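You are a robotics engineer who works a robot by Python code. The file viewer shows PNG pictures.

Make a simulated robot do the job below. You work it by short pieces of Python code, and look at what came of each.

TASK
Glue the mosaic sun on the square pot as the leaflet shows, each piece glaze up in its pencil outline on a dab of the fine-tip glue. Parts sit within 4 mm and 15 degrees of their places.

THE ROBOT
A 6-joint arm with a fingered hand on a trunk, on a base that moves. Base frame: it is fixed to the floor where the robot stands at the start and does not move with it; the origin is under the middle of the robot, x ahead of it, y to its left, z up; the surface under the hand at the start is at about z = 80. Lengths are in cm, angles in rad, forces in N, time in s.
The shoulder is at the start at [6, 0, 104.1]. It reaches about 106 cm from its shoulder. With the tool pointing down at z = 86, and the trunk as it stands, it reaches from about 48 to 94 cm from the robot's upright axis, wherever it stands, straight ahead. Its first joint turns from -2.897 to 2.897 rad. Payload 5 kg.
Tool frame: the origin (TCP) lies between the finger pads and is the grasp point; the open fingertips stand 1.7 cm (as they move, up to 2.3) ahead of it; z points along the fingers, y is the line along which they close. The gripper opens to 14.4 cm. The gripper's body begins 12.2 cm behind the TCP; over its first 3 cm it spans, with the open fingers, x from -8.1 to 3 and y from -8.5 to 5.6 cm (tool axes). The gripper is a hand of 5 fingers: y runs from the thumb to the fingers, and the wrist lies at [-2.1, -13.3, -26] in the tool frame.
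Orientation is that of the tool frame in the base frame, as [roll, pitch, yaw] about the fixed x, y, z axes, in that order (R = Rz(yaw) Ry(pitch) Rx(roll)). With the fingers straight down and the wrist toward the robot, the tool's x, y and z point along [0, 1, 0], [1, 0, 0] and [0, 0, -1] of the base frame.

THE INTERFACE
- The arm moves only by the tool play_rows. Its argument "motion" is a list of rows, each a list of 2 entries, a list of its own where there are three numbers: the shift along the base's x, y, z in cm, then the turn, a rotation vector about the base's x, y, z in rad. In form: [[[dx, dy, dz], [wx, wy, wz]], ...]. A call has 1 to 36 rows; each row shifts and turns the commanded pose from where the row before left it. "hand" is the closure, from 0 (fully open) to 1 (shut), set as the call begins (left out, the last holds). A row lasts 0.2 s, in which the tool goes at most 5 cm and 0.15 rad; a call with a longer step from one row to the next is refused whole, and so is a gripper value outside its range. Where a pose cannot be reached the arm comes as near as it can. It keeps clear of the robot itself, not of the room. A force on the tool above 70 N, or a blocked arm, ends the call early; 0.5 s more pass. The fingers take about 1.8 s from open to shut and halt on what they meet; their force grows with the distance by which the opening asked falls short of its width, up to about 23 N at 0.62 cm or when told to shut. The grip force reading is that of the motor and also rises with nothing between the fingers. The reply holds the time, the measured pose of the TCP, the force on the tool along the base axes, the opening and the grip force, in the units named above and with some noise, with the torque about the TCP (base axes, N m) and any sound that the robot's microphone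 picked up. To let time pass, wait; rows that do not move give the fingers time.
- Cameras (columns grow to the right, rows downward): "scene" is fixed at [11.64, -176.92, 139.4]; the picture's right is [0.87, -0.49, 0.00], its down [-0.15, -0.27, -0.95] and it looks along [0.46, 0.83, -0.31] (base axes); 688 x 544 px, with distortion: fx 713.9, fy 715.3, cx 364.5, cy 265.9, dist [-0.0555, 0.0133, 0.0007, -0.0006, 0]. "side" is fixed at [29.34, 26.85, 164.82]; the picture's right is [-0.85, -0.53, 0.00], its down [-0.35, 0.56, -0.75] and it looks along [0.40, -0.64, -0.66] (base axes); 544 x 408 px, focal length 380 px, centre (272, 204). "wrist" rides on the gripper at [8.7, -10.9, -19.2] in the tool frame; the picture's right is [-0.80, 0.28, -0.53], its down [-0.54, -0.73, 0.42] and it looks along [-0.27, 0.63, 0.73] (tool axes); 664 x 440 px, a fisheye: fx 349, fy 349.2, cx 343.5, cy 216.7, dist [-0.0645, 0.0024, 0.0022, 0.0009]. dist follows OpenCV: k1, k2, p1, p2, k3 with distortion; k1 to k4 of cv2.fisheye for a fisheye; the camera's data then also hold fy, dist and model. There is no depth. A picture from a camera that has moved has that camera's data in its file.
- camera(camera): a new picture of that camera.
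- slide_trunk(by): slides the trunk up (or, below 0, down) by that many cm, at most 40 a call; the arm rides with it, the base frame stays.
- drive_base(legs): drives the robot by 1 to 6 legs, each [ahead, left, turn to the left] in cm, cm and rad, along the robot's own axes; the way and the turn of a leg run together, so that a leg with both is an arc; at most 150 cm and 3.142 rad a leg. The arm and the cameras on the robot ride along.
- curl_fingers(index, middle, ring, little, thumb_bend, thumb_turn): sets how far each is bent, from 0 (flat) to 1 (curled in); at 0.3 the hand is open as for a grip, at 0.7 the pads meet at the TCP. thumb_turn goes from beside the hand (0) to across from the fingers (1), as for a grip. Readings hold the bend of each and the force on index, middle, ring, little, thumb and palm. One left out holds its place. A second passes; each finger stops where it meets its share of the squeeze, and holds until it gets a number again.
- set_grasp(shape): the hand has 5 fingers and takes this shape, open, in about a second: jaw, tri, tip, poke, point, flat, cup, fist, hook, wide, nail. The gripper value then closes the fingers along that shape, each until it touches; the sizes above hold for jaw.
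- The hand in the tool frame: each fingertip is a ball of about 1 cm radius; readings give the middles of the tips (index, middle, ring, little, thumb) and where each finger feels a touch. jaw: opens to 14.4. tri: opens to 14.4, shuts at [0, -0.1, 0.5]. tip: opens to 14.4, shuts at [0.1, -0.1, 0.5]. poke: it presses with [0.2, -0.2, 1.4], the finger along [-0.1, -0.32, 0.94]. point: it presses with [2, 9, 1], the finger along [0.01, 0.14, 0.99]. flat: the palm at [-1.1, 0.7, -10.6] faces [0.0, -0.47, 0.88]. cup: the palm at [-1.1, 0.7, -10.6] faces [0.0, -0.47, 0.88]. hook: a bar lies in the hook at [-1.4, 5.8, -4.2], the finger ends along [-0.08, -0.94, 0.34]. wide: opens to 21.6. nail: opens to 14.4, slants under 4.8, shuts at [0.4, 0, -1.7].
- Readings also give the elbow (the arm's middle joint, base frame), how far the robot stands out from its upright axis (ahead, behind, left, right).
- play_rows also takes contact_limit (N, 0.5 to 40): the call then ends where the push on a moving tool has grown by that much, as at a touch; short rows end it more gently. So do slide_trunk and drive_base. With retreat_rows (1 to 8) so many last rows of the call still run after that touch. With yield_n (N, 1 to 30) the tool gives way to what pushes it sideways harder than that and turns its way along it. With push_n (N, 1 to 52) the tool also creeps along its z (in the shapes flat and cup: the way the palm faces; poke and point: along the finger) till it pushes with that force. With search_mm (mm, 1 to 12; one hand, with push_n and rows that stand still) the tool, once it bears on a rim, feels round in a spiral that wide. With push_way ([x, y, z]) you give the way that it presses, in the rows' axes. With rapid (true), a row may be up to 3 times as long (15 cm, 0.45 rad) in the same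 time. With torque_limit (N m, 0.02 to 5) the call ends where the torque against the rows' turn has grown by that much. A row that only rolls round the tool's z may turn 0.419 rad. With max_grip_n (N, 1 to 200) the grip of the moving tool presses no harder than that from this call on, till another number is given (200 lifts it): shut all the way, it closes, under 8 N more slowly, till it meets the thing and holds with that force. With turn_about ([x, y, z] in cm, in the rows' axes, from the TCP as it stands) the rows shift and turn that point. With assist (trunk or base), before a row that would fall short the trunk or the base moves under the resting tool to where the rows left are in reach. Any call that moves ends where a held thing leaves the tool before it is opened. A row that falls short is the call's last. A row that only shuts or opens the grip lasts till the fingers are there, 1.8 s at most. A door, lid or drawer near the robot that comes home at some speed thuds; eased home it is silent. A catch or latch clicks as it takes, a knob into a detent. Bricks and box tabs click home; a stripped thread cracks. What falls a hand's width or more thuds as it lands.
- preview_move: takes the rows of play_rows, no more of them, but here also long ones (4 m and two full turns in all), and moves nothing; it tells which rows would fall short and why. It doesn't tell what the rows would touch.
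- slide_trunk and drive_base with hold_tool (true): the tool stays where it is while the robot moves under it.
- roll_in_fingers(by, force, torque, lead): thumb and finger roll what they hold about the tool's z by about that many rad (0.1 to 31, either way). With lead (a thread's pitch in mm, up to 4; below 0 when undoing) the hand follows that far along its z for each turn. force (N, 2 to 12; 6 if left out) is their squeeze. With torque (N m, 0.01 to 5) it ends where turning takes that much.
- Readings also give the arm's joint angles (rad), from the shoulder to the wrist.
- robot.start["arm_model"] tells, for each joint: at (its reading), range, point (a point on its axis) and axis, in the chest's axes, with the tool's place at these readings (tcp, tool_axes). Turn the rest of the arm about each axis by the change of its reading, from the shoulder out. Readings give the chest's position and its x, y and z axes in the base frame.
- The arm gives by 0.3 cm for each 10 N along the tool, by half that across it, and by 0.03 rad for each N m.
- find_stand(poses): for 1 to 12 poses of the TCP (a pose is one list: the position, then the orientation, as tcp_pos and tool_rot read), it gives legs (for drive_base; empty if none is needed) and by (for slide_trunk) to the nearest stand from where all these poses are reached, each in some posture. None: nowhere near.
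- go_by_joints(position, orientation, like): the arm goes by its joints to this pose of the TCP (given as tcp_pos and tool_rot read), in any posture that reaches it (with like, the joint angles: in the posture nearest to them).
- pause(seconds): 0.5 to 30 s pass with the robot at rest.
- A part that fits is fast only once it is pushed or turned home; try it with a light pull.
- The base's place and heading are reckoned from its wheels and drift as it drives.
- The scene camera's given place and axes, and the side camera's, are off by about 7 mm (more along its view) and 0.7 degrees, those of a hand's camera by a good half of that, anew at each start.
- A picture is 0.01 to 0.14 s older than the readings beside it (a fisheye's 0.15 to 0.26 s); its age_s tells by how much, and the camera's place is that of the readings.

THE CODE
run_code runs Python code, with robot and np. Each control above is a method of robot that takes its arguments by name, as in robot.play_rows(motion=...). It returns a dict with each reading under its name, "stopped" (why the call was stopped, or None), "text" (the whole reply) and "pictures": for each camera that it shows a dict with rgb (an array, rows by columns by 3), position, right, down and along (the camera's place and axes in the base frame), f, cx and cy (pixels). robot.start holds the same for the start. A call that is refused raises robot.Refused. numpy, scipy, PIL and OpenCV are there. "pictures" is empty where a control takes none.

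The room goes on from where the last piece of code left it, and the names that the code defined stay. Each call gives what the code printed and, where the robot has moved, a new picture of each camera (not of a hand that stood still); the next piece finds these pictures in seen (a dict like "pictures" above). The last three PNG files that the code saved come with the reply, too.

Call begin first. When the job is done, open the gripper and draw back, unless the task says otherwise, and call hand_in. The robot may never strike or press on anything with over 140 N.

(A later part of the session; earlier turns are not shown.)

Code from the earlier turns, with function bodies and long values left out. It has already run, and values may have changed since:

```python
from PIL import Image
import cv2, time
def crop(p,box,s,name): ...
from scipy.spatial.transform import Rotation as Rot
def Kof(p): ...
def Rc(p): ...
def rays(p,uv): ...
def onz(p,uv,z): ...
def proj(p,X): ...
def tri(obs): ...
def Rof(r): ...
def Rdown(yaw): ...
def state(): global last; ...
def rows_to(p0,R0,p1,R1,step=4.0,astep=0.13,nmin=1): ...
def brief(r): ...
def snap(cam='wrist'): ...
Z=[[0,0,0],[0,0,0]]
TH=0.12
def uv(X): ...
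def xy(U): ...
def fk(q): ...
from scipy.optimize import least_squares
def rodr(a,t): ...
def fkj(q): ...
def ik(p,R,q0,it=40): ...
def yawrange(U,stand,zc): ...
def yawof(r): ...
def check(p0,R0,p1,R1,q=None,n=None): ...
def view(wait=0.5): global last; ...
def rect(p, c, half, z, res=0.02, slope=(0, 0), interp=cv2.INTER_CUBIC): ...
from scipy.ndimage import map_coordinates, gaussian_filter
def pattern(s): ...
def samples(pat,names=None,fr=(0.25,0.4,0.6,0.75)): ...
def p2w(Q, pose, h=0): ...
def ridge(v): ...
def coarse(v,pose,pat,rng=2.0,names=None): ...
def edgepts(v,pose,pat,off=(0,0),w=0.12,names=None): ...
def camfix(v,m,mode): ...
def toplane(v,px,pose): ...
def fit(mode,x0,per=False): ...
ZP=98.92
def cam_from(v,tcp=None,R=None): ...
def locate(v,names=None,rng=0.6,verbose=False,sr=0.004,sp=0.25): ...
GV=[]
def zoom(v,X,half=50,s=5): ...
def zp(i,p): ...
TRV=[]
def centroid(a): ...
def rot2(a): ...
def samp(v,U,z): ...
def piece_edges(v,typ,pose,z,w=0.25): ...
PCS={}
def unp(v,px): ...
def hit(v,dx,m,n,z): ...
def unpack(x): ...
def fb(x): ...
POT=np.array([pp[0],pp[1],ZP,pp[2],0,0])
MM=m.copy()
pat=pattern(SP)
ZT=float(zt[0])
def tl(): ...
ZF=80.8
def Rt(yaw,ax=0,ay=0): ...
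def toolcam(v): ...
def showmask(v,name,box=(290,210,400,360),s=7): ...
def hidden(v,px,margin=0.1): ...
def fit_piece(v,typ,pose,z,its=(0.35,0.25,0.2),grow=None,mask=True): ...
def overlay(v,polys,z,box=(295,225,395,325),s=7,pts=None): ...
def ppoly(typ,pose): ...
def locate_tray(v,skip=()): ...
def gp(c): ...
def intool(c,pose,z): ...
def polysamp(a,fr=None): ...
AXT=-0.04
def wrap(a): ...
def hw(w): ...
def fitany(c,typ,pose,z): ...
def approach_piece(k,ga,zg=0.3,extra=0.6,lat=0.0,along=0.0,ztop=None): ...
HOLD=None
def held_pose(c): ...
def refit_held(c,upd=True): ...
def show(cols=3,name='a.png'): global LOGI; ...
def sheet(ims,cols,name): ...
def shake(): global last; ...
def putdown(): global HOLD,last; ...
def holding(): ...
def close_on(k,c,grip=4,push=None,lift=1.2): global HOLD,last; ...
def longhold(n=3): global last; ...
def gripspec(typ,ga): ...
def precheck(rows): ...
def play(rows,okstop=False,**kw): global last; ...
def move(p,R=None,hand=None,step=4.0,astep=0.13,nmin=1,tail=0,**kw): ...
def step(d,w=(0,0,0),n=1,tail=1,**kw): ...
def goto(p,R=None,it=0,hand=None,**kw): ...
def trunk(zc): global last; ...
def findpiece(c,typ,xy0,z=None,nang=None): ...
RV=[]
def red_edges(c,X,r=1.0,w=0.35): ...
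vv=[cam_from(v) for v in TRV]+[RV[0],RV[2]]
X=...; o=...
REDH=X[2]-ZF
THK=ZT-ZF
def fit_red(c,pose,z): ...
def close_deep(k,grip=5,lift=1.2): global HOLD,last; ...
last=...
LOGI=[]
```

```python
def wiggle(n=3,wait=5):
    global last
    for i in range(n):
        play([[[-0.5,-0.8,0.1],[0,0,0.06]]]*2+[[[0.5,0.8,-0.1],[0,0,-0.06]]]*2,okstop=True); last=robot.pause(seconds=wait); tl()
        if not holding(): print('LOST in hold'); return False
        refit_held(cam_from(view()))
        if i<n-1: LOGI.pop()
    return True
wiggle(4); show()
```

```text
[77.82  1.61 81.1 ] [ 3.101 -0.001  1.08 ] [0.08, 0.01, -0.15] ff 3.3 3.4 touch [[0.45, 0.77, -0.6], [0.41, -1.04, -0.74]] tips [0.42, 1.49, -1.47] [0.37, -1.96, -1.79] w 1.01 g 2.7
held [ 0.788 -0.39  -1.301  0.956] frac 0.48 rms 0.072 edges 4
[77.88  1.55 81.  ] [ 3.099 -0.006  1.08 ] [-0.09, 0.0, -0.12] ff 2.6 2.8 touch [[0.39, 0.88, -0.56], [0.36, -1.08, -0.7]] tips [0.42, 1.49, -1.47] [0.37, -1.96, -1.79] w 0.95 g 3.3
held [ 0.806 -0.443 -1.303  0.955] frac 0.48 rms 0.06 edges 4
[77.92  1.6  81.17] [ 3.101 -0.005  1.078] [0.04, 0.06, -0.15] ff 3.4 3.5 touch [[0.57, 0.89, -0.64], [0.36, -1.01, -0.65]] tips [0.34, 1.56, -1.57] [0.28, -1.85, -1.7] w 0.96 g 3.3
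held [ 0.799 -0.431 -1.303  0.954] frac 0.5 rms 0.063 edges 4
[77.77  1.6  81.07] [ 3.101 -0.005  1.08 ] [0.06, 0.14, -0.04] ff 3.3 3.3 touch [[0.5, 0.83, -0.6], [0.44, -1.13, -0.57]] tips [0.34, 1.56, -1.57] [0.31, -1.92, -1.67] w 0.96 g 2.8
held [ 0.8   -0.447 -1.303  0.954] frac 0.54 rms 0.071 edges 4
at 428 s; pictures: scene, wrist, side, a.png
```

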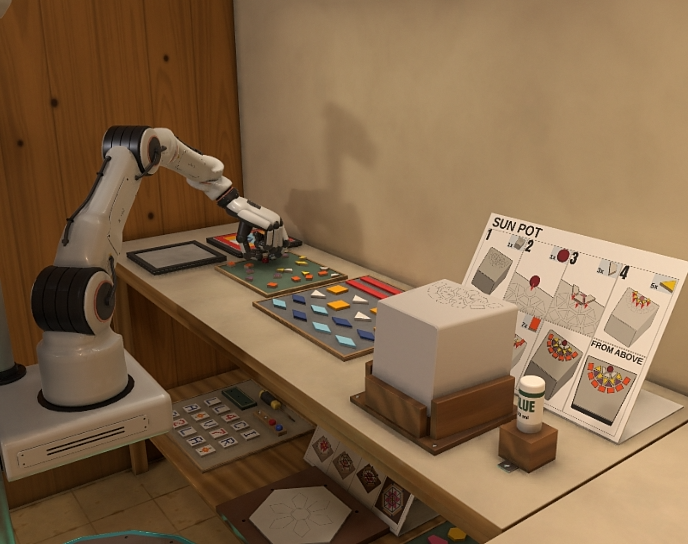

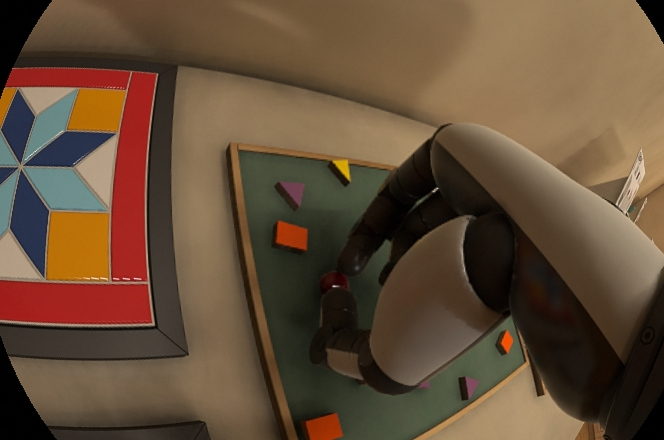

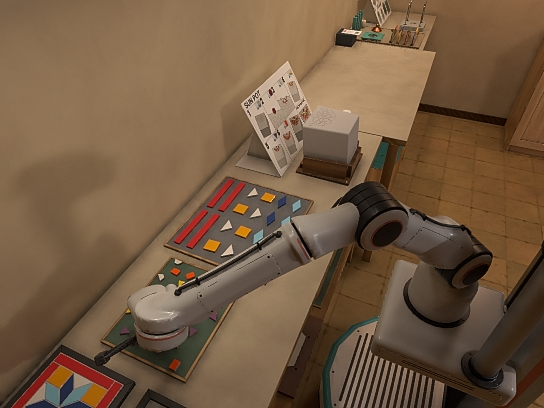

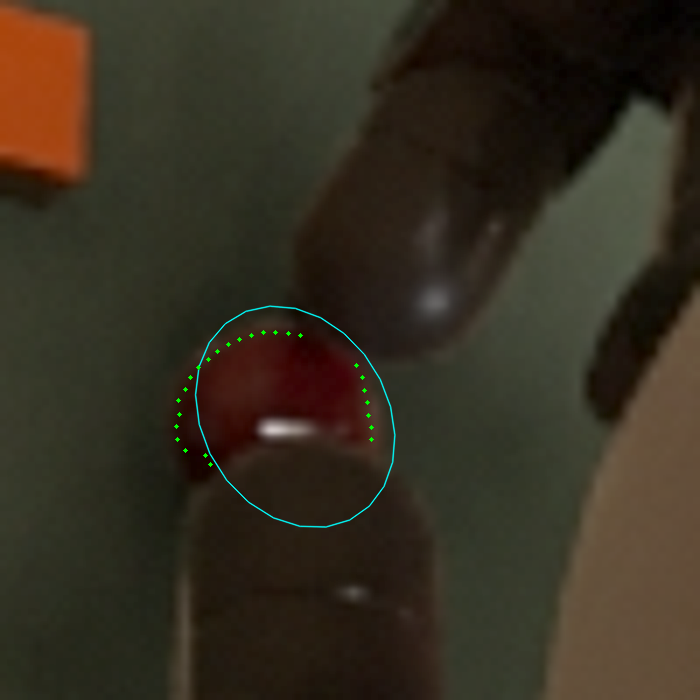

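```python
def smooth(p,R=None,vmax=3.0,wmax=0.09,nmin=3,**kw):
    p0=np.array(last['tcp_pos']);R0=Rof(last)
    if R is None: R=R0
    d=np.array(p,float)-p0; w=Rot.from_matrix(R@R0.T).as_rotvec()
    n=int(max(nmin,np.ceil(1.57*np.linalg.norm(d)/vmax),np.ceil(1.57*np.linalg.norm(w)/wmax)))
    f=np.diff(0.5-0.5*np.cos(np.pi*np.arange(n+1)/n))
    return play([[(d*a).tolist(),(w*a).tolist()] for a in f],**kw)
def putdown():
    global last,HOLD
    k=HOLD['k']; pc=PCS[k]
    play([[[0,0,-0.05],[0,0,0]]]*30,contact_limit=0.8,okstop=True); tl()
    c=locate_tray(view(),[k]); pose,z=held_pose(c); r=fitany(c,pc['t'],pose,ZT); print('hang',round(z-ZT,3),'touch pose',None if r is None else (r['pose'],intool(c,r['pose'],ZT)))
    if r is not None: pose=r['pose']
    play([Z]*3,hand=hw(last['width']+1.2))
    c=locate_tray(view(),[k]); r=fitany(c,pc['t'],pose,ZT); print('landed',r['pose'],r['pose']-pose); LOGI.append(overlay(c,[ppoly(pc['t'],r['pose'])],ZT))
    pc['pose']=r['pose']; pc['gone']=False; HOLD=None; step((0,0,1.5),n=2)
def close_on(k,c,grip=4,lift=0.5):
    global last,HOLD
    pc=PCS[k]; it=intool(c,pc['pose'],ZT); HOLD=dict(k=k,t=pc['t'],p=it[:3],a=it[3]); print('before',it)
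    play([Z]*3,hand=1.0,max_grip_n=grip,okstop=True); tl()
    step((0,0,lift),n=6,tail=0,okstop=True); tl()
    if not holding():
        print('LOST'); play([Z]*3,hand=hw(2.8)); step((0,0,1.0),n=2); HOLD=None; return False
    c=cam_from(view(1.0)); refit_held(c); pc['gone']=True; return holding()
putdown()
PCS['red']['pose'][2]=0
c=approach_piece('red',np.radians(-20),zg=0.42,extra=0.7)
close_on('red',c) and wiggle(1,3); show()
```

```text
[77.82  1.51 80.71] [ 3.101 -0.005  1.08 ] None ff 3.6 3.5 touch [[0.5, 0.76, -0.73], [0.42, -1.05, -0.56]] tips [0.34, 1.56, -1.57] [0.31, -1.92, -1.67] w 0.99 g 3.1
hang 0.571 touch pose (array([77.717, -7.305,  0.007]), array([ 0.561, -0.048, -0.716,  0.953]))
landed [77.694 -7.262  0.007] [-0.023  0.043  0.   ]
approach red it 4 err [-0.003  0.11   0.099] frac 0.81 n 2
before [ 0.458 -0.164 -0.924  1.223]
[78.11  1.66 80.55] [ 3.097 -0.004  1.343] [-0.08, -0.01, 0.38] ff 3.7 3.7 touch [[0.36, 0.93, -0.83], [0.46, -1.09, -0.76]] tips [0.36, 1.52, -1.53] [0.3, -1.81, -1.79] w 1.1 g 4.4
[78.04  1.78 81.03] [ 3.097 -0.004  1.343] None ff 3.5 3.5 touch [[0.42, 0.97, -0.71], [0.42, -1.12, -0.82]] tips [0.36, 1.52, -1.53] [0.3, -1.81, -1.79] w 1.08 g 3.8
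held [ 0.553 -0.023 -0.917  1.222] frac 0.46 rms 0.055 edges 4
[78.09  1.76 81.13] [3.103 0.    1.353] [0.14, 0.09, -0.09] ff 3.8 3.8 touch [[0.45, 0.77, -0.74], [0.34, -1.09, -0.9]] tips [0.36, 1.52, -1.53] [0.28, -1.72, -1.71] w 1.07 g 3.9
held [ 0.56  -0.085 -0.919  1.222] frac 0.44 rms 0.054 edges 4
at 451 s; pictures: scene, wrist, side, a.png
```

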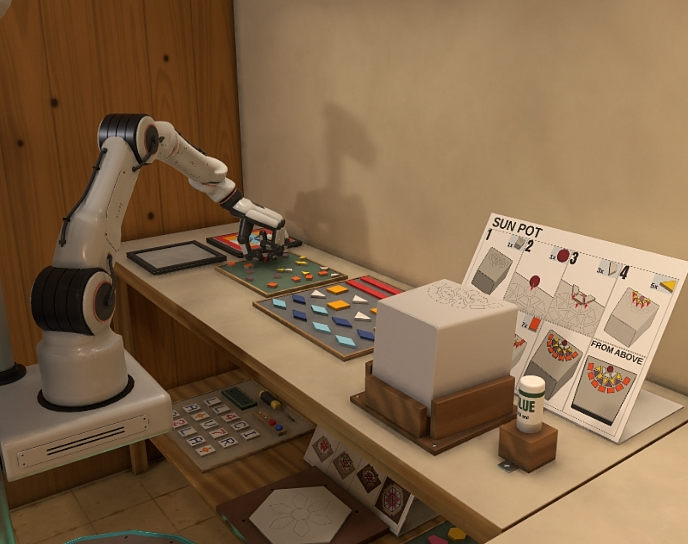

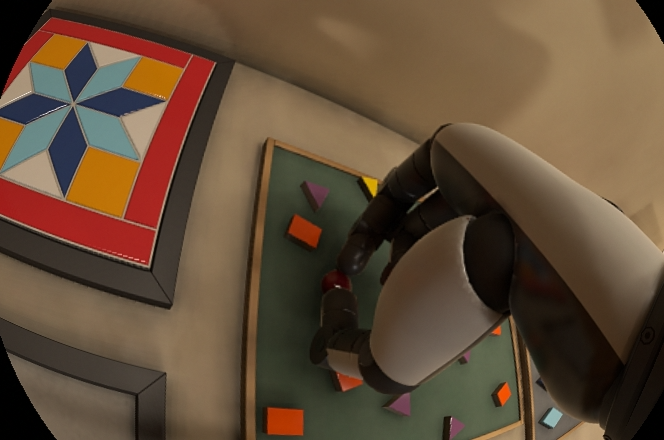

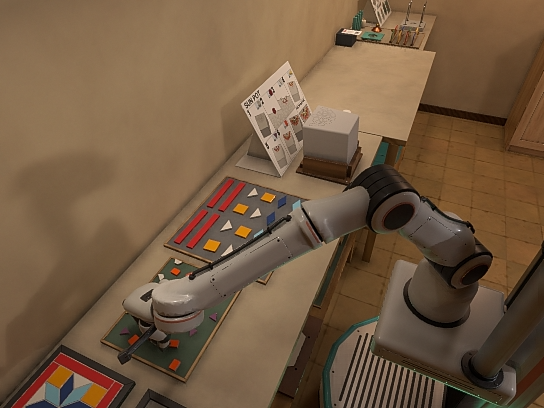

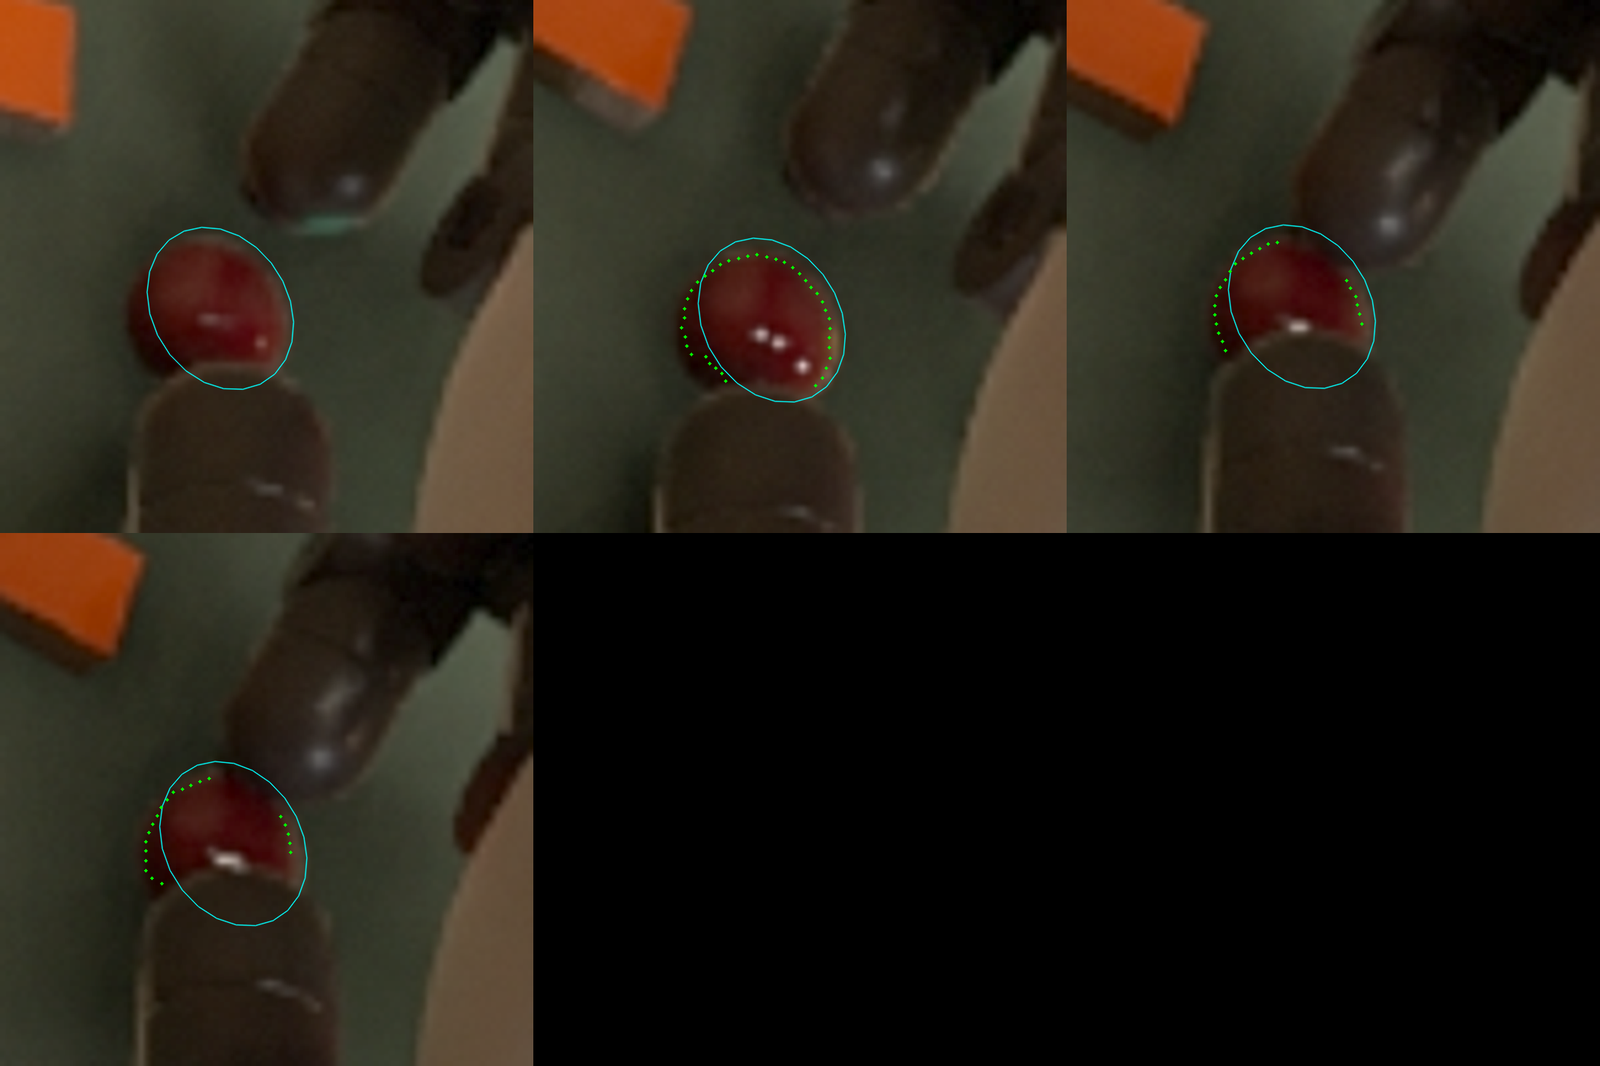

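```python
def simpath(wps):
    C=np.array(last['chest axes']).T; c=np.array(last['chest position']).copy(); q=np.array(last['joint angles']); p=np.array(last['tcp_pos']); R=Rof(last); out=[]
    for w in wps:
        if np.isscalar(w): p=p+[0,0,w-c[2]]; c[2]=w; continue
        p1,R1=w; rows=rows_to(p,R,p1,R1,2.0,0.07); worst=0;m5=9;m3=9;mj=0
        for d,ww in rows:
            p=p+d;R=Rot.from_rotvec(ww).as_matrix()@R;q2,e=ik(C.T@(p-c),C.T@R,q); worst=max(worst,e); mj=max(mj,np.abs(q2-q).max()); q=q2; m5=min(m5,q[5]); m3=min(m3,q[3])
        out.append((round(worst,2),round(m5,2),round(m3,2),round(mj,2),q.round(2)))
    return out
def W_(U,yaw): return (xy(U),Rt(TH+np.radians(yaw),AXT))
for o in simpath([W_((76,-10,84.5),-15),W_((73,-66,84.5),-30),108,W_((70,-68,101.5),-30),W_((58.5,-95,101.5),-40),W_((58.5,-95,99),-40)]): print(o)
```

```text
(np.float64(0.0), np.float64(1.02), np.float64(1.37), np.float64(0.05), array([-0.75,  0.55,  0.  ,  1.47, -1.04,  1.02,  1.17]))
(np.float64(0.0), np.float64(0.37), np.float64(1.52), np.float64(0.07), array([ 0.26,  0.13,  0.  ,  2.07, -0.63,  0.37,  0.63]))
(np.float64(0.0), np.float64(0.4), np.float64(2.07), np.float64(0.08), array([ 0.32, -0.  ,  0.  ,  2.08, -0.43,  0.47,  0.33]))
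(np.float64(0.0), np.float64(0.44), np.float64(1.88), np.float64(0.07), array([ 0.92,  0.16,  0.  ,  1.88,  0.2 ,  0.51, -0.6 ]))
(np.float64(0.0), np.float64(0.45), np.float64(1.9), np.float64(0.03), array([ 0.92,  0.19,  0.  ,  1.91,  0.27,  0.45, -0.64]))
at 451 s; pictures: none, as the robot has not moved
```

```python
def chk_hold(tag):
    if HOLD is not None and not holding(): tl(); raise RuntimeError('piece lost at '+tag)
def cur_yaw(): return np.degrees(wrap(yawof(last)-TH))
def to_pot(U=(58.5,-95),yaw=-40):
    y0=cur_yaw(); p=uv(np.array(last['tcp_pos']))
    if p[2]<84: smooth(xy([p[0],p[1],84.5]),vmax=1.5); chk_hold('lift')
    ym=float(np.clip(y0,-15,30))
    if abs(ym-y0)>10 or p[0]>82: smooth(*W_((min(p[0],80),min(p[1],-12),84.5),ym)); chk_hold('turn')
    smooth(*W_((73,-66,84.5),-30),vmax=4.0); chk_hold('run')
    trunk(108); chk_hold('trunk')
    smooth(*W_((70,-68,102),-30)); chk_hold('up')
    smooth(*W_((U[0],U[1],102),yaw)); chk_hold('over')
def to_tray(U=(76,-20),yaw=10):
    p=uv(np.array(last['tcp_pos']))
    if p[2]<101.8: move(xy([p[0],p[1],102.5]),nmin=2)
    smooth(*W_((68,-64,102.5),-25),vmax=4.8,wmax=0.14)
    trunk(96)
    smooth(*W_((U[0],U[1],86),yaw),vmax=4.8,wmax=0.14)
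to_pot(); tl()
```

```text
[ 69.44 -87.37 102.04] [ 3.102 -0.003  1.001] None ff 3.4 3.4 touch [[0.43, 0.84, -0.8], [0.32, -1.1, -0.68]] tips [0.41, 1.53, -1.46] [0.34, -1.86, -1.86] w 1.01 g 4.0
at 465 s; pictures: scene, wrist, side
```

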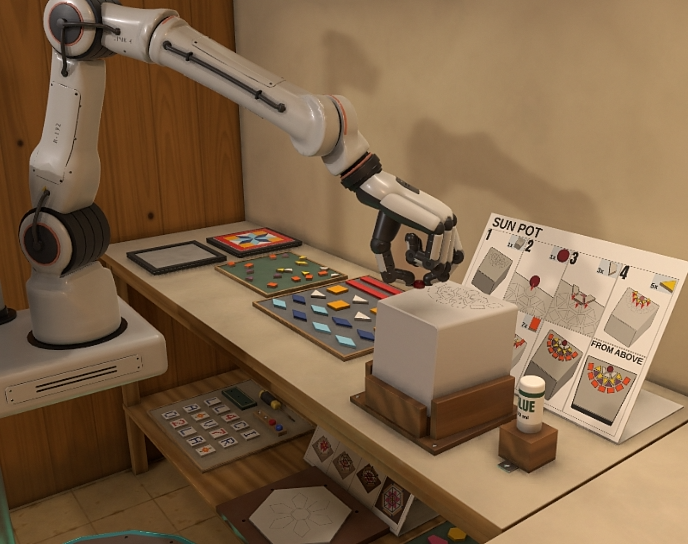

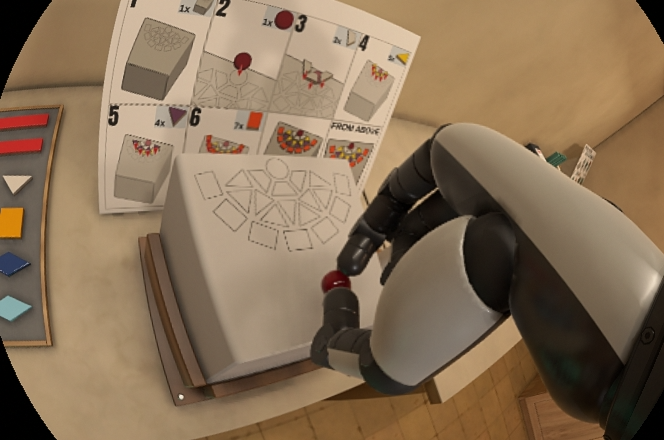

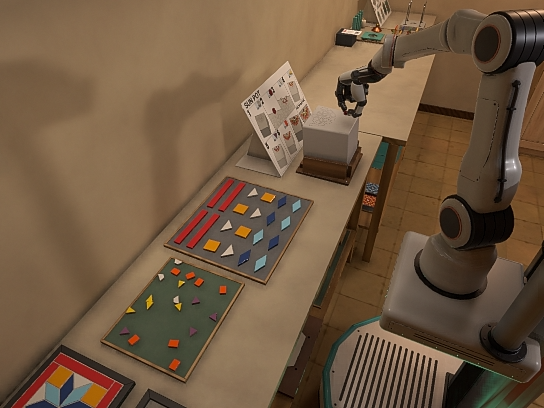

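```python
ZPT=ZP+THK
for pc in PCS.values(): pc.setdefault('surf','tray')
def make_targets():
    T={}
    for k,a in pat.items():
        c=centroid(a); U=uv(p2w(c,POT))[0]; T[k]=np.array([U[0],U[1],0 if k=='R' else np.arctan2(c[1],c[0])+POT[3]])
    return T
TGT=make_targets(); FILLED={}
def occluded_by_pieces(c,X,extra=()):
    # X base-frame points on the pot's top
    o=uv(c['position']); U=uv(X); h=np.zeros(len(U),bool)
    items=[(pc['t'],pc['pose'],ZPT) for pc in PCS.values() if pc['surf']=='pot' and not pc.get('gone')]+list(extra)
    for t,pose,zt in items:
        poly=ppoly(t,pose).astype(np.float32)
        for z in (zt-THK,zt-THK/2,zt+(0.45 if t=='R' else 0.05)):
            Pz=U+(o-U)*((z-U[:,2])/(o[2]-U[:,2]))[:,None]
            near=np.where(np.linalg.norm(Pz[:,:2]-pose[:2],axis=1)<2)[0]
            for i in near: h[i]|=cv2.pointPolygonTest(poly,(float(Pz[i,0]),float(Pz[i,1])),True)>-0.22
    return h
def locate_pot(v,skip=()):
    c=cam_from(v); names=[n for n in pat if n not in FILLED]; Q,N,L=samples(pat,names) if names else (np.zeros((0,2)),)*3
    extra=[]
    if HOLD is not None: pose,z=held_pose(c); extra=[(HOLD['t'],pose,z)]
    dx=np.zeros(6); n1=0; obs=[]
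    for k,pc in PCS.items():
        if k in skip or pc['surf']!='pot' or pc.get('gone') or pc['t']=='R' or not pc.get('lm',True): continue
        r=fit_piece(c,pc['t'],pc['pose'],ZPT,its=(0.25,0.18))
        if r and r['frac']>0.75 and r['rms']<0.03 and np.linalg.norm(r['pose'][:2]-pc['pose'][:2])<0.3:
            obs.append((unp(v,proj(c,xy(np.r_[r['pose'][:2],ZPT]))),pc['pose'][:2]))
    if obs: nn=np.vstack([a for a,b in obs]); B=np.array([b for a,b in obs])
    for it,w in enumerate((0.2,0.12)):
        ok=np.zeros(len(Q),bool)
        if names:
            X=p2w(Q,POT); pp=proj(c,X); vis=~hidden(c,pp,0.25)&~occluded_by_pieces(c,X,extra)&(pp[:,0]>5)&(pp[:,1]>5)&(pp[:,1]<434)
            off=np.zeros(2)
            if it==0 and vis.sum()>10:
                Rg=ridge(v); g=np.arange(-0.24,0.25,0.04); DD=np.array([(a,b) for a in g for b in g]); px=proj(c,p2w((Q[vis][None]+DD[:,None]).reshape(-1,2),POT))
                sc=map_coordinates(Rg,[px[:,1],px[:,0]],order=1).reshape(len(DD),-1).mean(1); off=DD[(sc-0.1*(DD**2).sum(1)).argmax()]
            px,ok=edgepts(c,POT,pat,off,w=0.12,names=names); ok&=vis
        n1=ok.sum(); ne=unp(v,px[ok]) if n1 else None
        def f(x):
            r=[x[:3]/0.07,x[3:]/0.0015]
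            if n1: r.append((((hit(v,x,MM,ne,ZP)-POT[:2])@rot2(POT[3])-Q[ok])*N[ok]).sum(1)/0.04)
            if obs: r.append(((hit(v,x,MM,nn,ZPT)-B)/0.03).ravel())
            return np.concatenate(r)
        dx=least_squares(f,dx,loss='soft_l1').x
        c=cam_from(v,v['tcp']+dx[:3],Rot.from_rotvec(dx[3:]).as_matrix()@v['R'])
    c['dx']=dx; c['n']=(int(n1),len(obs)); return c
def servo_held(tp,h,tol=0.05,nit=4,refit=True,tag=''):
    # bring the held piece to pose tp with its underside h above the pot
    for i in range(nit+1):
        c=locate_pot(view()); chk_hold(tag)
        if refit:
            pose,z=held_pose(c); r=fitany(c,HOLD['t'],pose,z)
            if r is not None and r['frac']>0.25 and np.linalg.norm(r['pose'][:2]-pose[:2])<0.3:
                it=intool(c,r['pose'],z); HOLD['p']=it[:3]; HOLD['a']=it[3]
        pose,z=held_pose(c); e=np.r_[tp[:2]-pose[:2],ZPT+h-z]; ea=0 if HOLD['t']=='R' else wrap(tp[2]-pose[2])
        if (np.linalg.norm(e[:2])<tol and abs(e[2])<0.15 and abs(ea)<0.03) or i==nit: break
        hp=c['R']@HOLD['p']; w=np.array([0,0,ea]); d=xy(e)*(1 if np.linalg.norm(e)>0.3 else 0.8)+hp-Rot.from_rotvec(w).as_matrix()@hp
        step(d,w,n=int(max(1,np.ceil(np.linalg.norm(d)/0.4),np.ceil(abs(ea)/0.05))))
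    print(tag,'servo it',i,'err',e,round(float(np.degrees(ea)),1),'n',c['n'],'hold',HOLD['p'],round(HOLD['a'],3))
    return c
def touchdown(maxd=0.8,lim=0.8):
    play([[[0,0,-0.05],[0,0,0]]]*int(maxd/0.05),contact_limit=lim,okstop=True); st=last['stopped']
    c=locate_pot(view()); tl(); pose,z=held_pose(c); r=fitany(c,HOLD['t'],pose,ZPT)
    print('touch',st is not None,'hang',round(z-ZPT,3),'fit on surface',None if r is None else (r['pose'],round(r['frac'],2)))
    return c,r,z-ZPT,st is not None
HOLD['p'][2]=-0.8
tp=np.array([58.5,-95,0])
c=servo_held(tp,0.5,tag='hover')
c,r,hang,st=touchdown()
LOGI.append(overlay(c,[ppoly('R',r['pose'])],ZPT,pts=r['px'][r['ok']]))
play([Z]*3,hand=hw(last['width']+1.0)); HOLD=None; step((0,0,2),n=3)
c=locate_pot(view()); r=fit_red(c,r['pose'],ZPT); print(r['pose']); PCS['red'].update(pose=r['pose'],surf='pot',gone=False)
goto(xy([62,-102,103]),Rt(TH-0.6)); c=locate_pot(view()); r=fit_red(c,r['pose'],ZPT); print(r['pose'],c['n'],c['dx']); PCS['red']['pose']=r['pose']
sheet([rect(c,(63,-95),(11,10),ZP,0.025)],1,'a.png'); LOGI=[]
```

```text
hover servo it 2 err [ 0.009  0.011 -0.06 ] 0.0 n (278, 0) hold [ 0.474 -0.024 -0.798] 1.22
[ 69.14 -87.77  98.82] [ 3.102 -0.003  1.001] [0.15, 0.21, 0.76] ff 3.8 3.7 touch [[0.54, 0.91, -0.77], [0.5, -1.14, -0.6]] tips [0.41, 1.53, -1.46] [0.34, -1.86, -1.86] w 1.01 g 4.0
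touch True hang 0.038 fit on surface (array([ 58.396, -94.993,  -0.341]), np.float64(0.48))
[ 58.403 -94.984  -0.341]
[ 58.339 -94.951  -0.341] (283, 0) [-0.144  0.033  0.068  0.     0.001  0.   ]
at 476 s; pictures: scene, wrist, side, a.png
```

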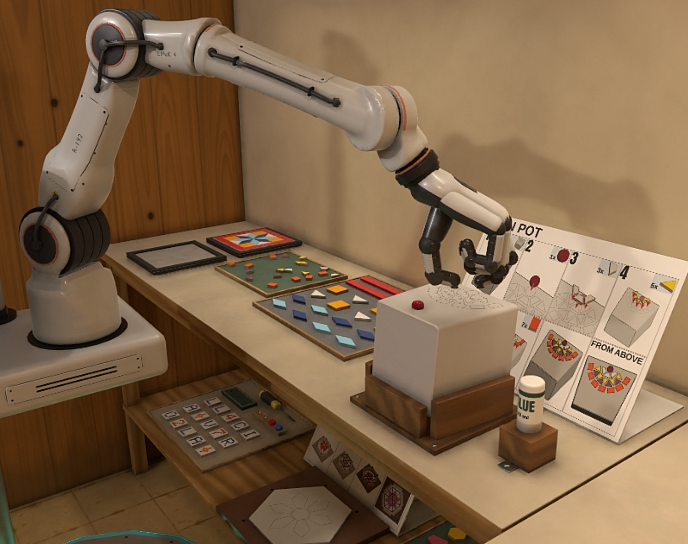

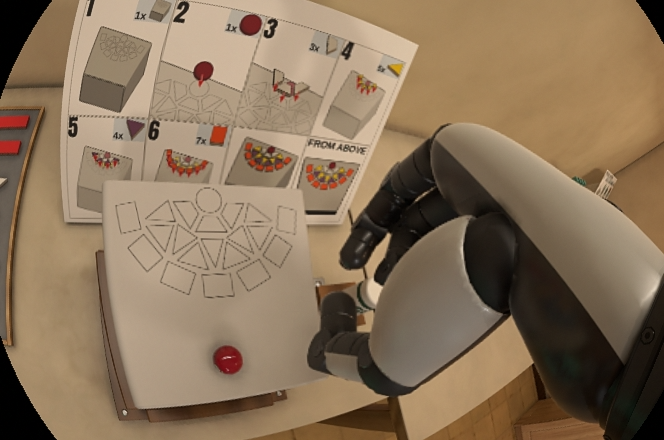

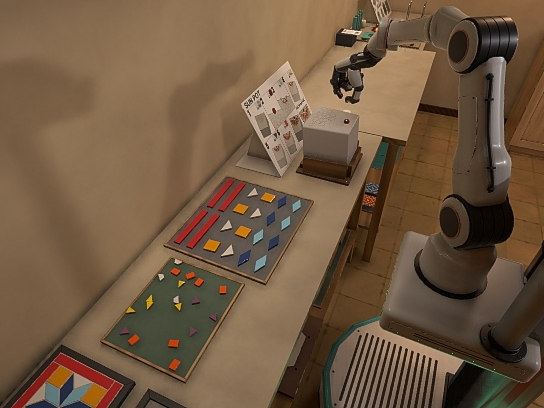

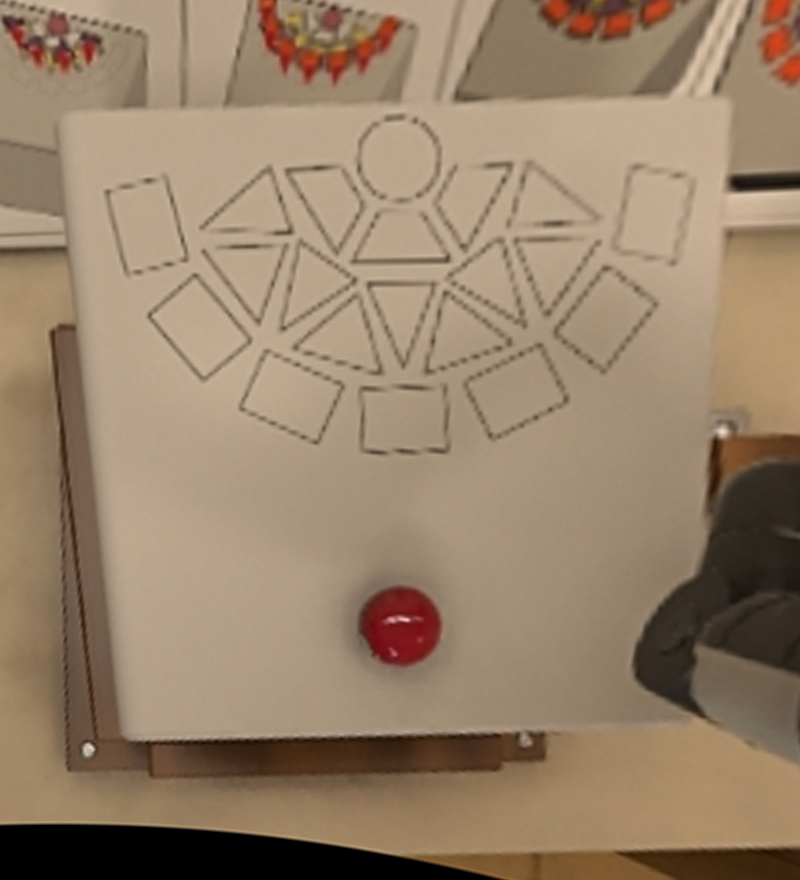

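```python
goto(xy([62,-108,106]),Rdown(TH+np.radians(-45)))
last=robot.set_grasp(shape='tri'); play([Z]*4,hand=hw(6.0)); print(last['text'])
RG=Rdown(TH+np.radians(-45))
goto(xy([57,-120,100]),RG); g1=cam_from(view())
goto(xy([63.2,-114.6,100]),RG); g2=cam_from(view())
zs=[zoom(v,xy([63.2,-114.6,89]),50,7) for v in (g1,g2)]; print([z[1] for z in zs]); sheet([z[0] for z in zs],2,'a.png')
```

```text
clock: 481.6
tcp_pos: [74.49, -99.75, 106.03]
tool_rot: [3.137, -0.002, 0.904]
force: [-0.4, -0.4, 0.1]
mean force: [0.04, 0.06, -0.07]
ft_torque: [0.0, 0.05, -0.01]
width: 5.99
finger_force: 0.1
shape: tri
bend: [0.54, 0.53, 0.95, 0.96, 0.53, 1.0]
finger forces: [0.1, 0.0, 0.0, 0.1, 0.1, 0.0]
fingertips: [[1.23, 3.9, 0.6], [-1.28, 3.97, 0.48], [-3.51, -1.0, -7.87], [-5.23, -1.18, -8.89], [-0.04, -4.03, 0.35]]
joint angles: [0.976, 0.478, 0.0, 1.319, -0.035, 0.826, -0.506]
elbow: [35.59, -61.98, 137.56]
joints allow a turn about the tool's z of: [1.571, -1.047]
trunk travel left (down, up): [-48.8, 10.2]
robot x, y, heading: [17.29, -47.83, 0.119]
stands out: [58.2, 31.9, 31.9, 66.8]
chest position: [17.07, -47.87, 107.89]
chest axes: [[0.9931, 0.1173, -0.0007], [-0.1173, 0.9931, 0.0012], [0.0008, -0.0011, 1.0]]
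[(153, 218), (226, 269)]
at 485 s; pictures: scene, wrist, side, a.png
```

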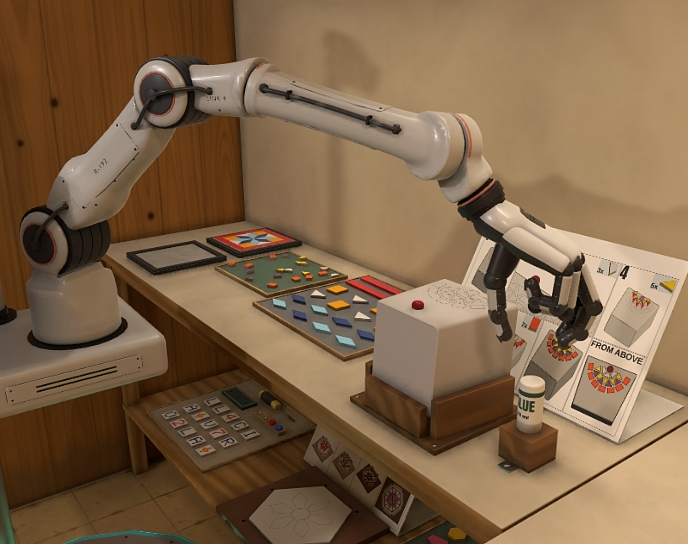

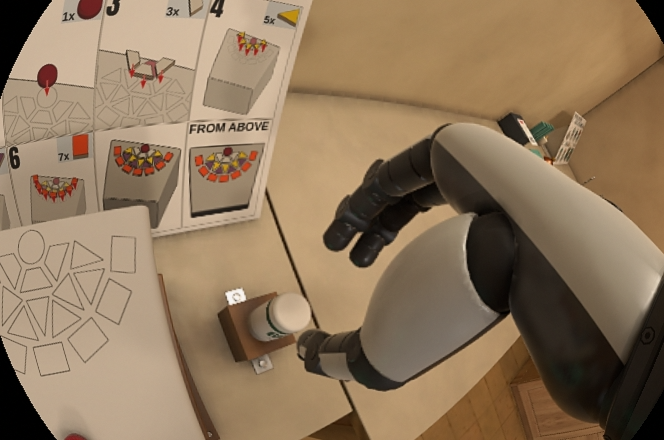

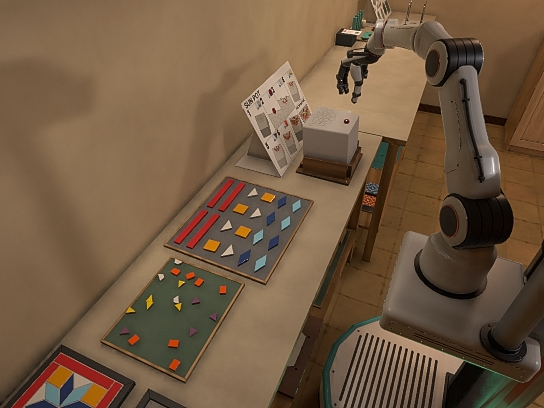

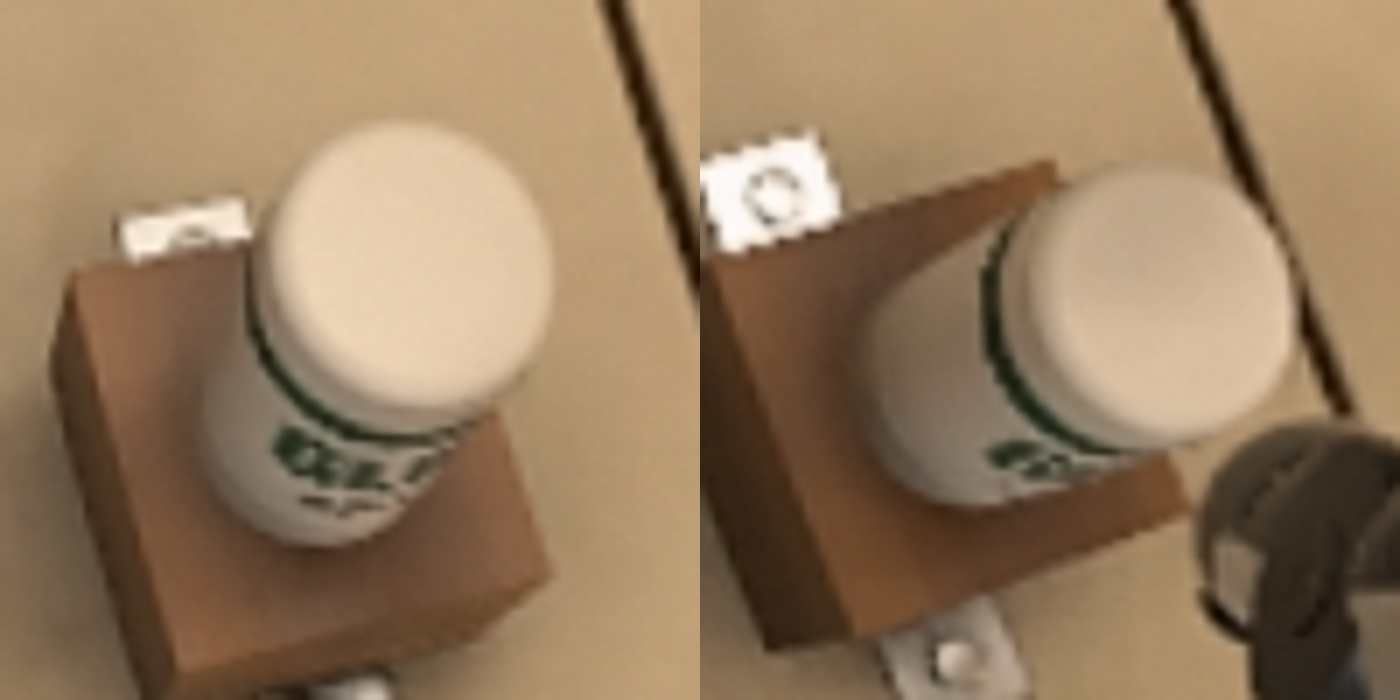

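```python
G=[cam_from(v) for v in GV]
ob=[(G[0],np.array((208,167))+np.array((388,250))/5-.5),(G[1],np.array((177,166))+np.array((381,243))/5-.5),(G[2],np.array((201,140))+np.array((404,211))/5-.5),(G[3],np.array((134,221))+np.array((359,297))/5-.5),
(cam_from(g1),np.array((153,218))+np.array((410,263))/7-.5),(cam_from(g2),np.array((226,269))+np.array((462,300))/7-.5)]
X,e=tri(ob); print(uv(X),e); BOT=X.copy()
print('diam',np.linalg.norm(onz(g1,np.array((153,218))+np.array((268,263))/7,X[2])-onz(g1,np.array((153,218))+np.array((553,263))/7,X[2])))
BG=np.array([0,0.2,0.45])  # bottle axis in the tool frame
pg=np.r_[BOT[:2],89.3]-RG@BG
goto(pg+[0,0,5],RG,it=1); goto(pg,RG,it=1,step=1.5); tl()
v=view(); 
play([Z]*4,hand=1.0,max_grip_n=4); print(last['text'])
```

```text
[  63.252 -114.6     92.339] [array([0.4, 0.9]), array([-0.4, -0.4]), array([-0.2, -1.1]), array([-0.3, -1.6]), array([0.3, 1. ]), array([-0.7,  0.6])]
diam 3.5275986005873987
[  76.36 -106.09   89.85] [ 3.138 -0.004  0.906] None ff 0.0 0.1 touch None tips [1.16, 4.0, 0.6] [-0.04, -4.03, 0.35] w 6.02 g 0.0
clock: 490.8
tcp_pos: [76.38, -106.1, 89.83]
tool_rot: [3.138, -0.004, 0.906]
force: [0.8, -0.7, -0.1]
mean force: [0.27, -0.29, 0.06]
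ft_torque: [-0.04, -0.02, -0.03]
width: 2.98
finger_force: 3.9
shape: tri
bend: [0.62, 0.62, 1.0, 1.0, 0.61, 1.0]
finger forces: [1.9, 2.8, 0.1, 0.0, 3.5, 0.0]
fingertips: [[1.2, 2.43, 0.48], [-1.2, 2.34, 0.64], [-3.49, -0.84, -8.79], [-5.28, -0.97, -9.63], [0.01, -2.67, 0.42]]
touch: [[0.8, 1.67, 0.68], [-0.88, 1.57, 0.5], -, -, [0.02, -1.68, 0.44]]
joint angles: [1.018, 0.791, 0.0, 1.22, 0.141, 0.593, -0.597]
elbow: [40.15, -69.11, 129.92]
joints allow a turn about the tool's z of: [0.0, -0.873]
trunk travel left (down, up): [-48.8, 10.2]
robot x, y, heading: [17.29, -47.83, 0.119]
stands out: [58.5, 31.9, 31.9, 73.4]
chest position: [17.06, -47.87, 107.86]
chest axes: [[0.9931, 0.1173, -0.0008], [-0.1173, 0.9931, 0.0015], [0.001, -0.0014, 1.0]]
at 491 s; pictures: scene, wrist, side
```

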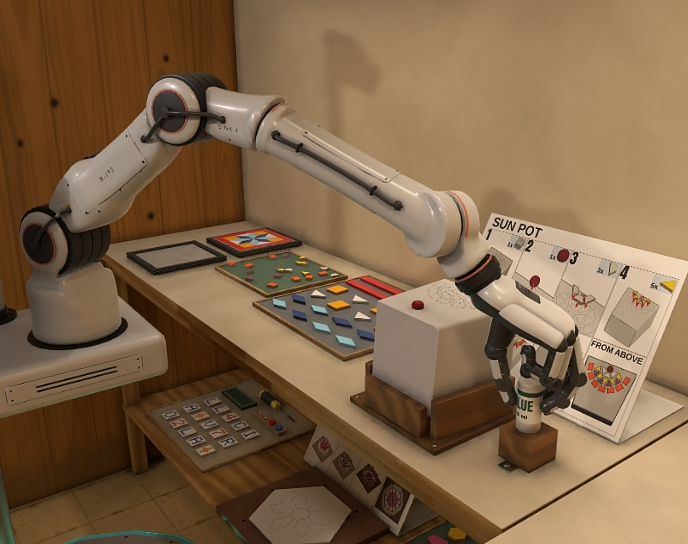

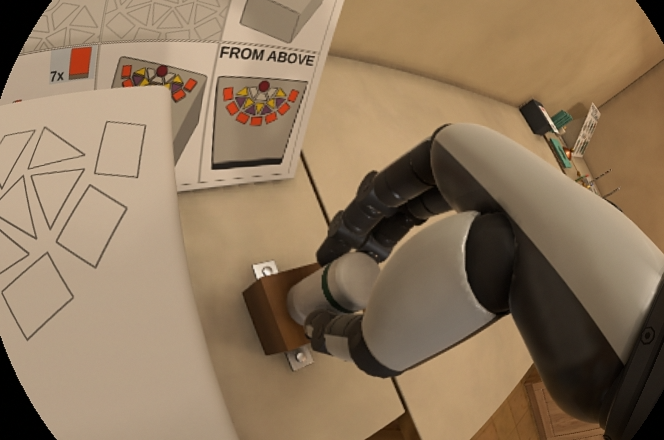

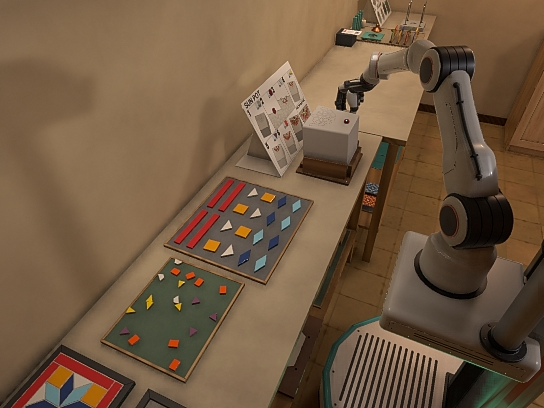

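```python
GRASP_P=np.array(last['tcp_pos']); GRASP_R=Rof(last)
def tg(): print(np.array(last['tcp_pos']),'F',last.get('mean force') or last['force'],'ff',last['finger forces'],'w',last['width'],'g',last['finger_force'],'touch',[last['touch'][i] for i in (0,1,4)] if last.get('touch') else None)
step((0,0,2),n=5,tail=0,contact_limit=5); tg()
step((0,0,5),n=5,tail=3); tg()
v=cam_from(view()); S=snap('scene')
sheet([np.array(Image.fromarray(S['rgb']).crop((490,330,580,450)).resize((720,960),Image.BICUBIC)),np.array(Image.fromarray(v['rgb']).crop((250,240,340,360)).resize((720,960),Image.BICUBIC))],2,'a.png')
```

```text
[  76.48 -106.07   91.86] F [0.4, -0.5, -0.1] ff [1.8, 2.5, 0.1, 0.0, 3.8, 0.0] w 2.92 g 4.1 touch [[0.82, 1.6, 0.59], [-0.92, 1.61, 0.62], [-0.06, -1.74, 0.36]]
[  76.37 -105.99   96.93] F [0.0, 0.54, -0.32] ff [1.8, 2.5, 0.0, 0.1, 3.9, 0.0] w 2.92 g 3.7 touch [[0.79, 1.6, 0.54], [-0.84, 1.62, 0.61], [0.0, -1.72, 0.39]]
at 494 s; pictures: scene, wrist, side, a.png
```

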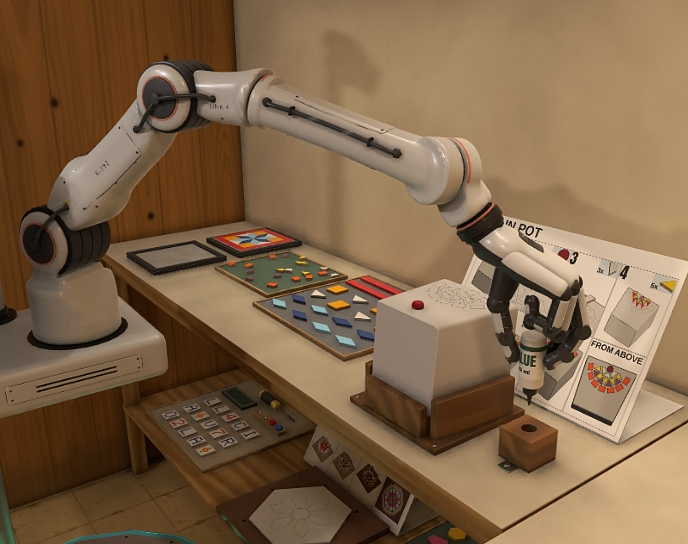

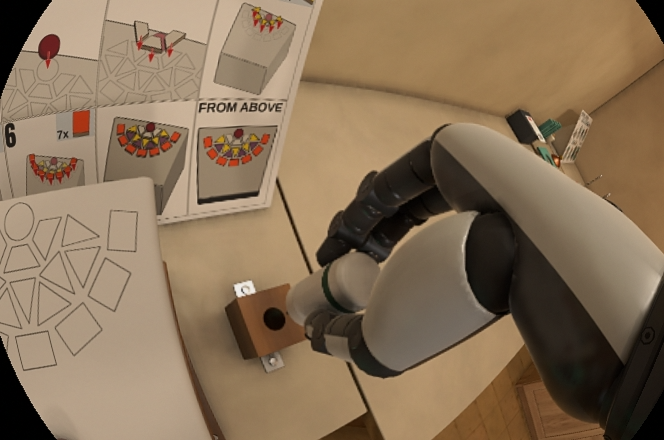

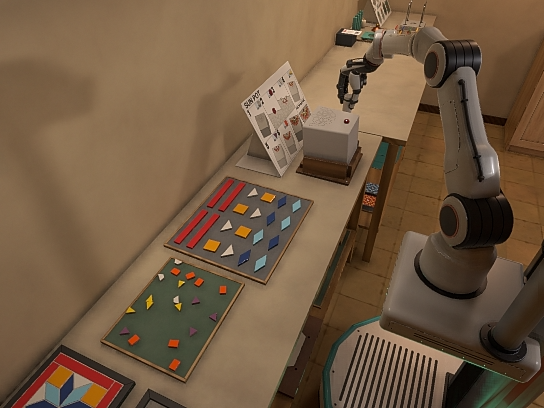

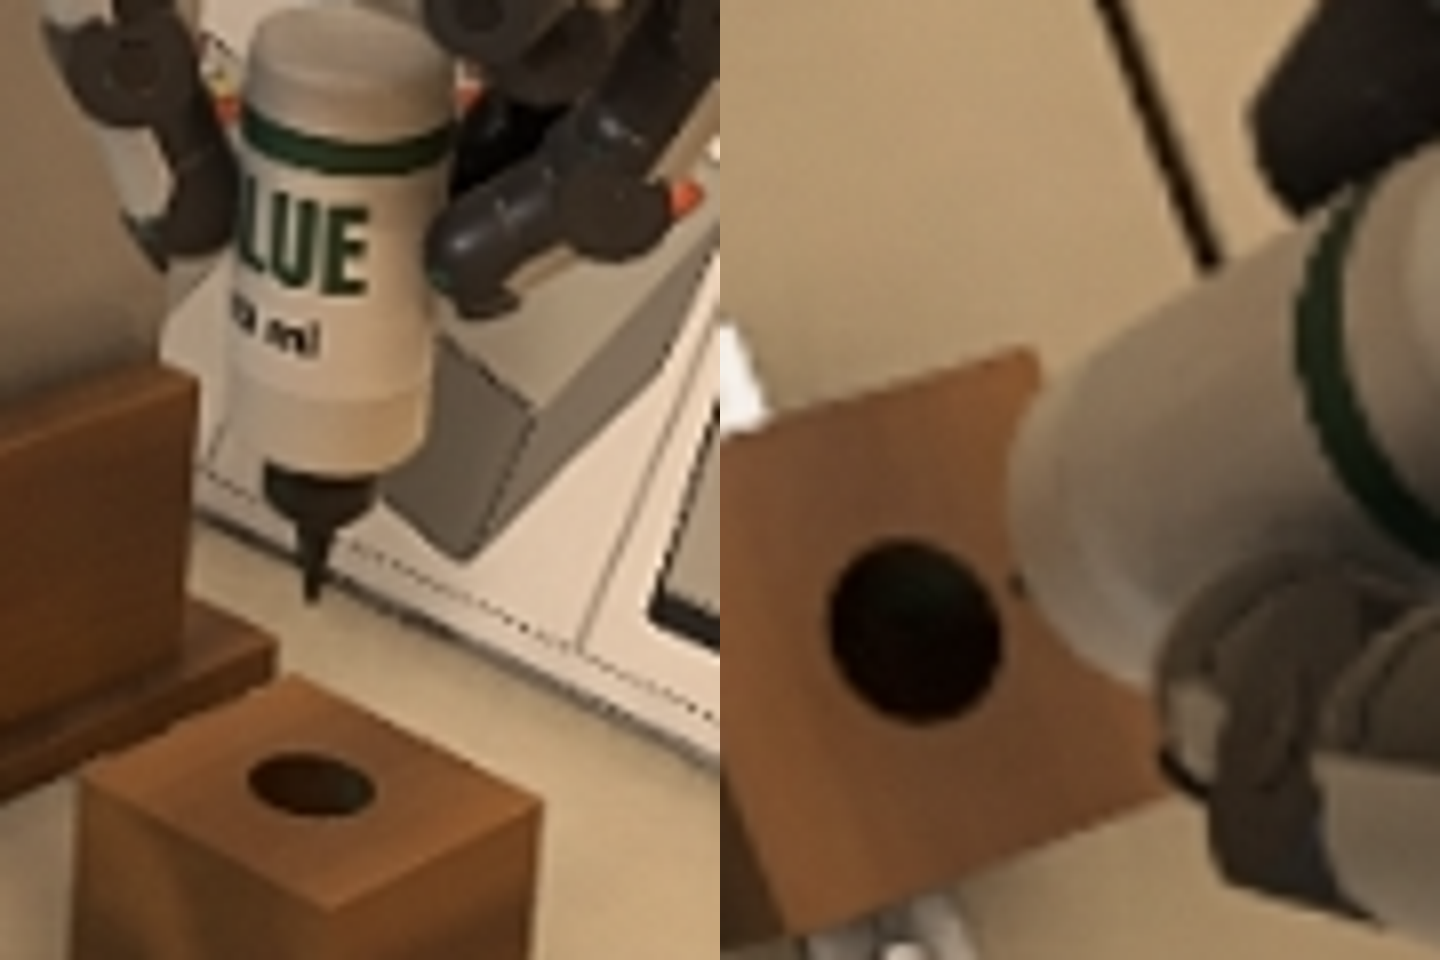

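```python
hole=onz(v,[(273.75,318.4)],84.7)[0]; print('hole',uv(hole))
# known points (table frame) and their scene pixels
KP=[(hole,(528.4,427.6)),(BOT,(532.2,381.0)),(xy([58.34,-94.95,ZP+0.55]),(417.7,305.0)),(xy([77.42,-7.44,ZF+0.55]),(264.7,261.3)),(xy(np.r_[PCS['o_g']['pose'][:2],ZT]),(272.5,284.0)),(xy([70.03,-94.97,ZP]),(464.5,292.5))]
S0=dict(S)
def scam(x,S=None):
    o=dict(S0 if S is None else S); o['position']=S0['position']+x[:3]; o['right'],o['down'],o['along']=(Rot.from_rotvec(x[3:]).as_matrix()@Rc(S0)).T; return o
o=least_squares(lambda x:np.r_[np.concatenate([proj(scam(x),X)[0]-p for X,p in KP[:5]]),x[:3]/2,x[3:]/0.015],np.zeros(6)); SX=o.x; print(SX,o.fun[:10])
X,e=tri([(scam(SX),(528.6,404.9)),(v,(286.4,312.9))]); TIP=v['R'].T@(X-v['tcp']); print(uv(X),e,TIP)
```

```text
hole [  63.323 -114.717   84.7  ]
[-1.158  1.226  0.579  0.008  0.009 -0.001] [ 0.473  0.258 -0.95   0.229  0.497 -0.659  0.139 -0.199 -0.169  0.345]
[  63.253 -114.405   88.405] [array([-0.1,  0. ]), array([ 0. , -0.1])] [0.021 0.088 8.536]
at 494 s; pictures: none, as the robot has not moved
```

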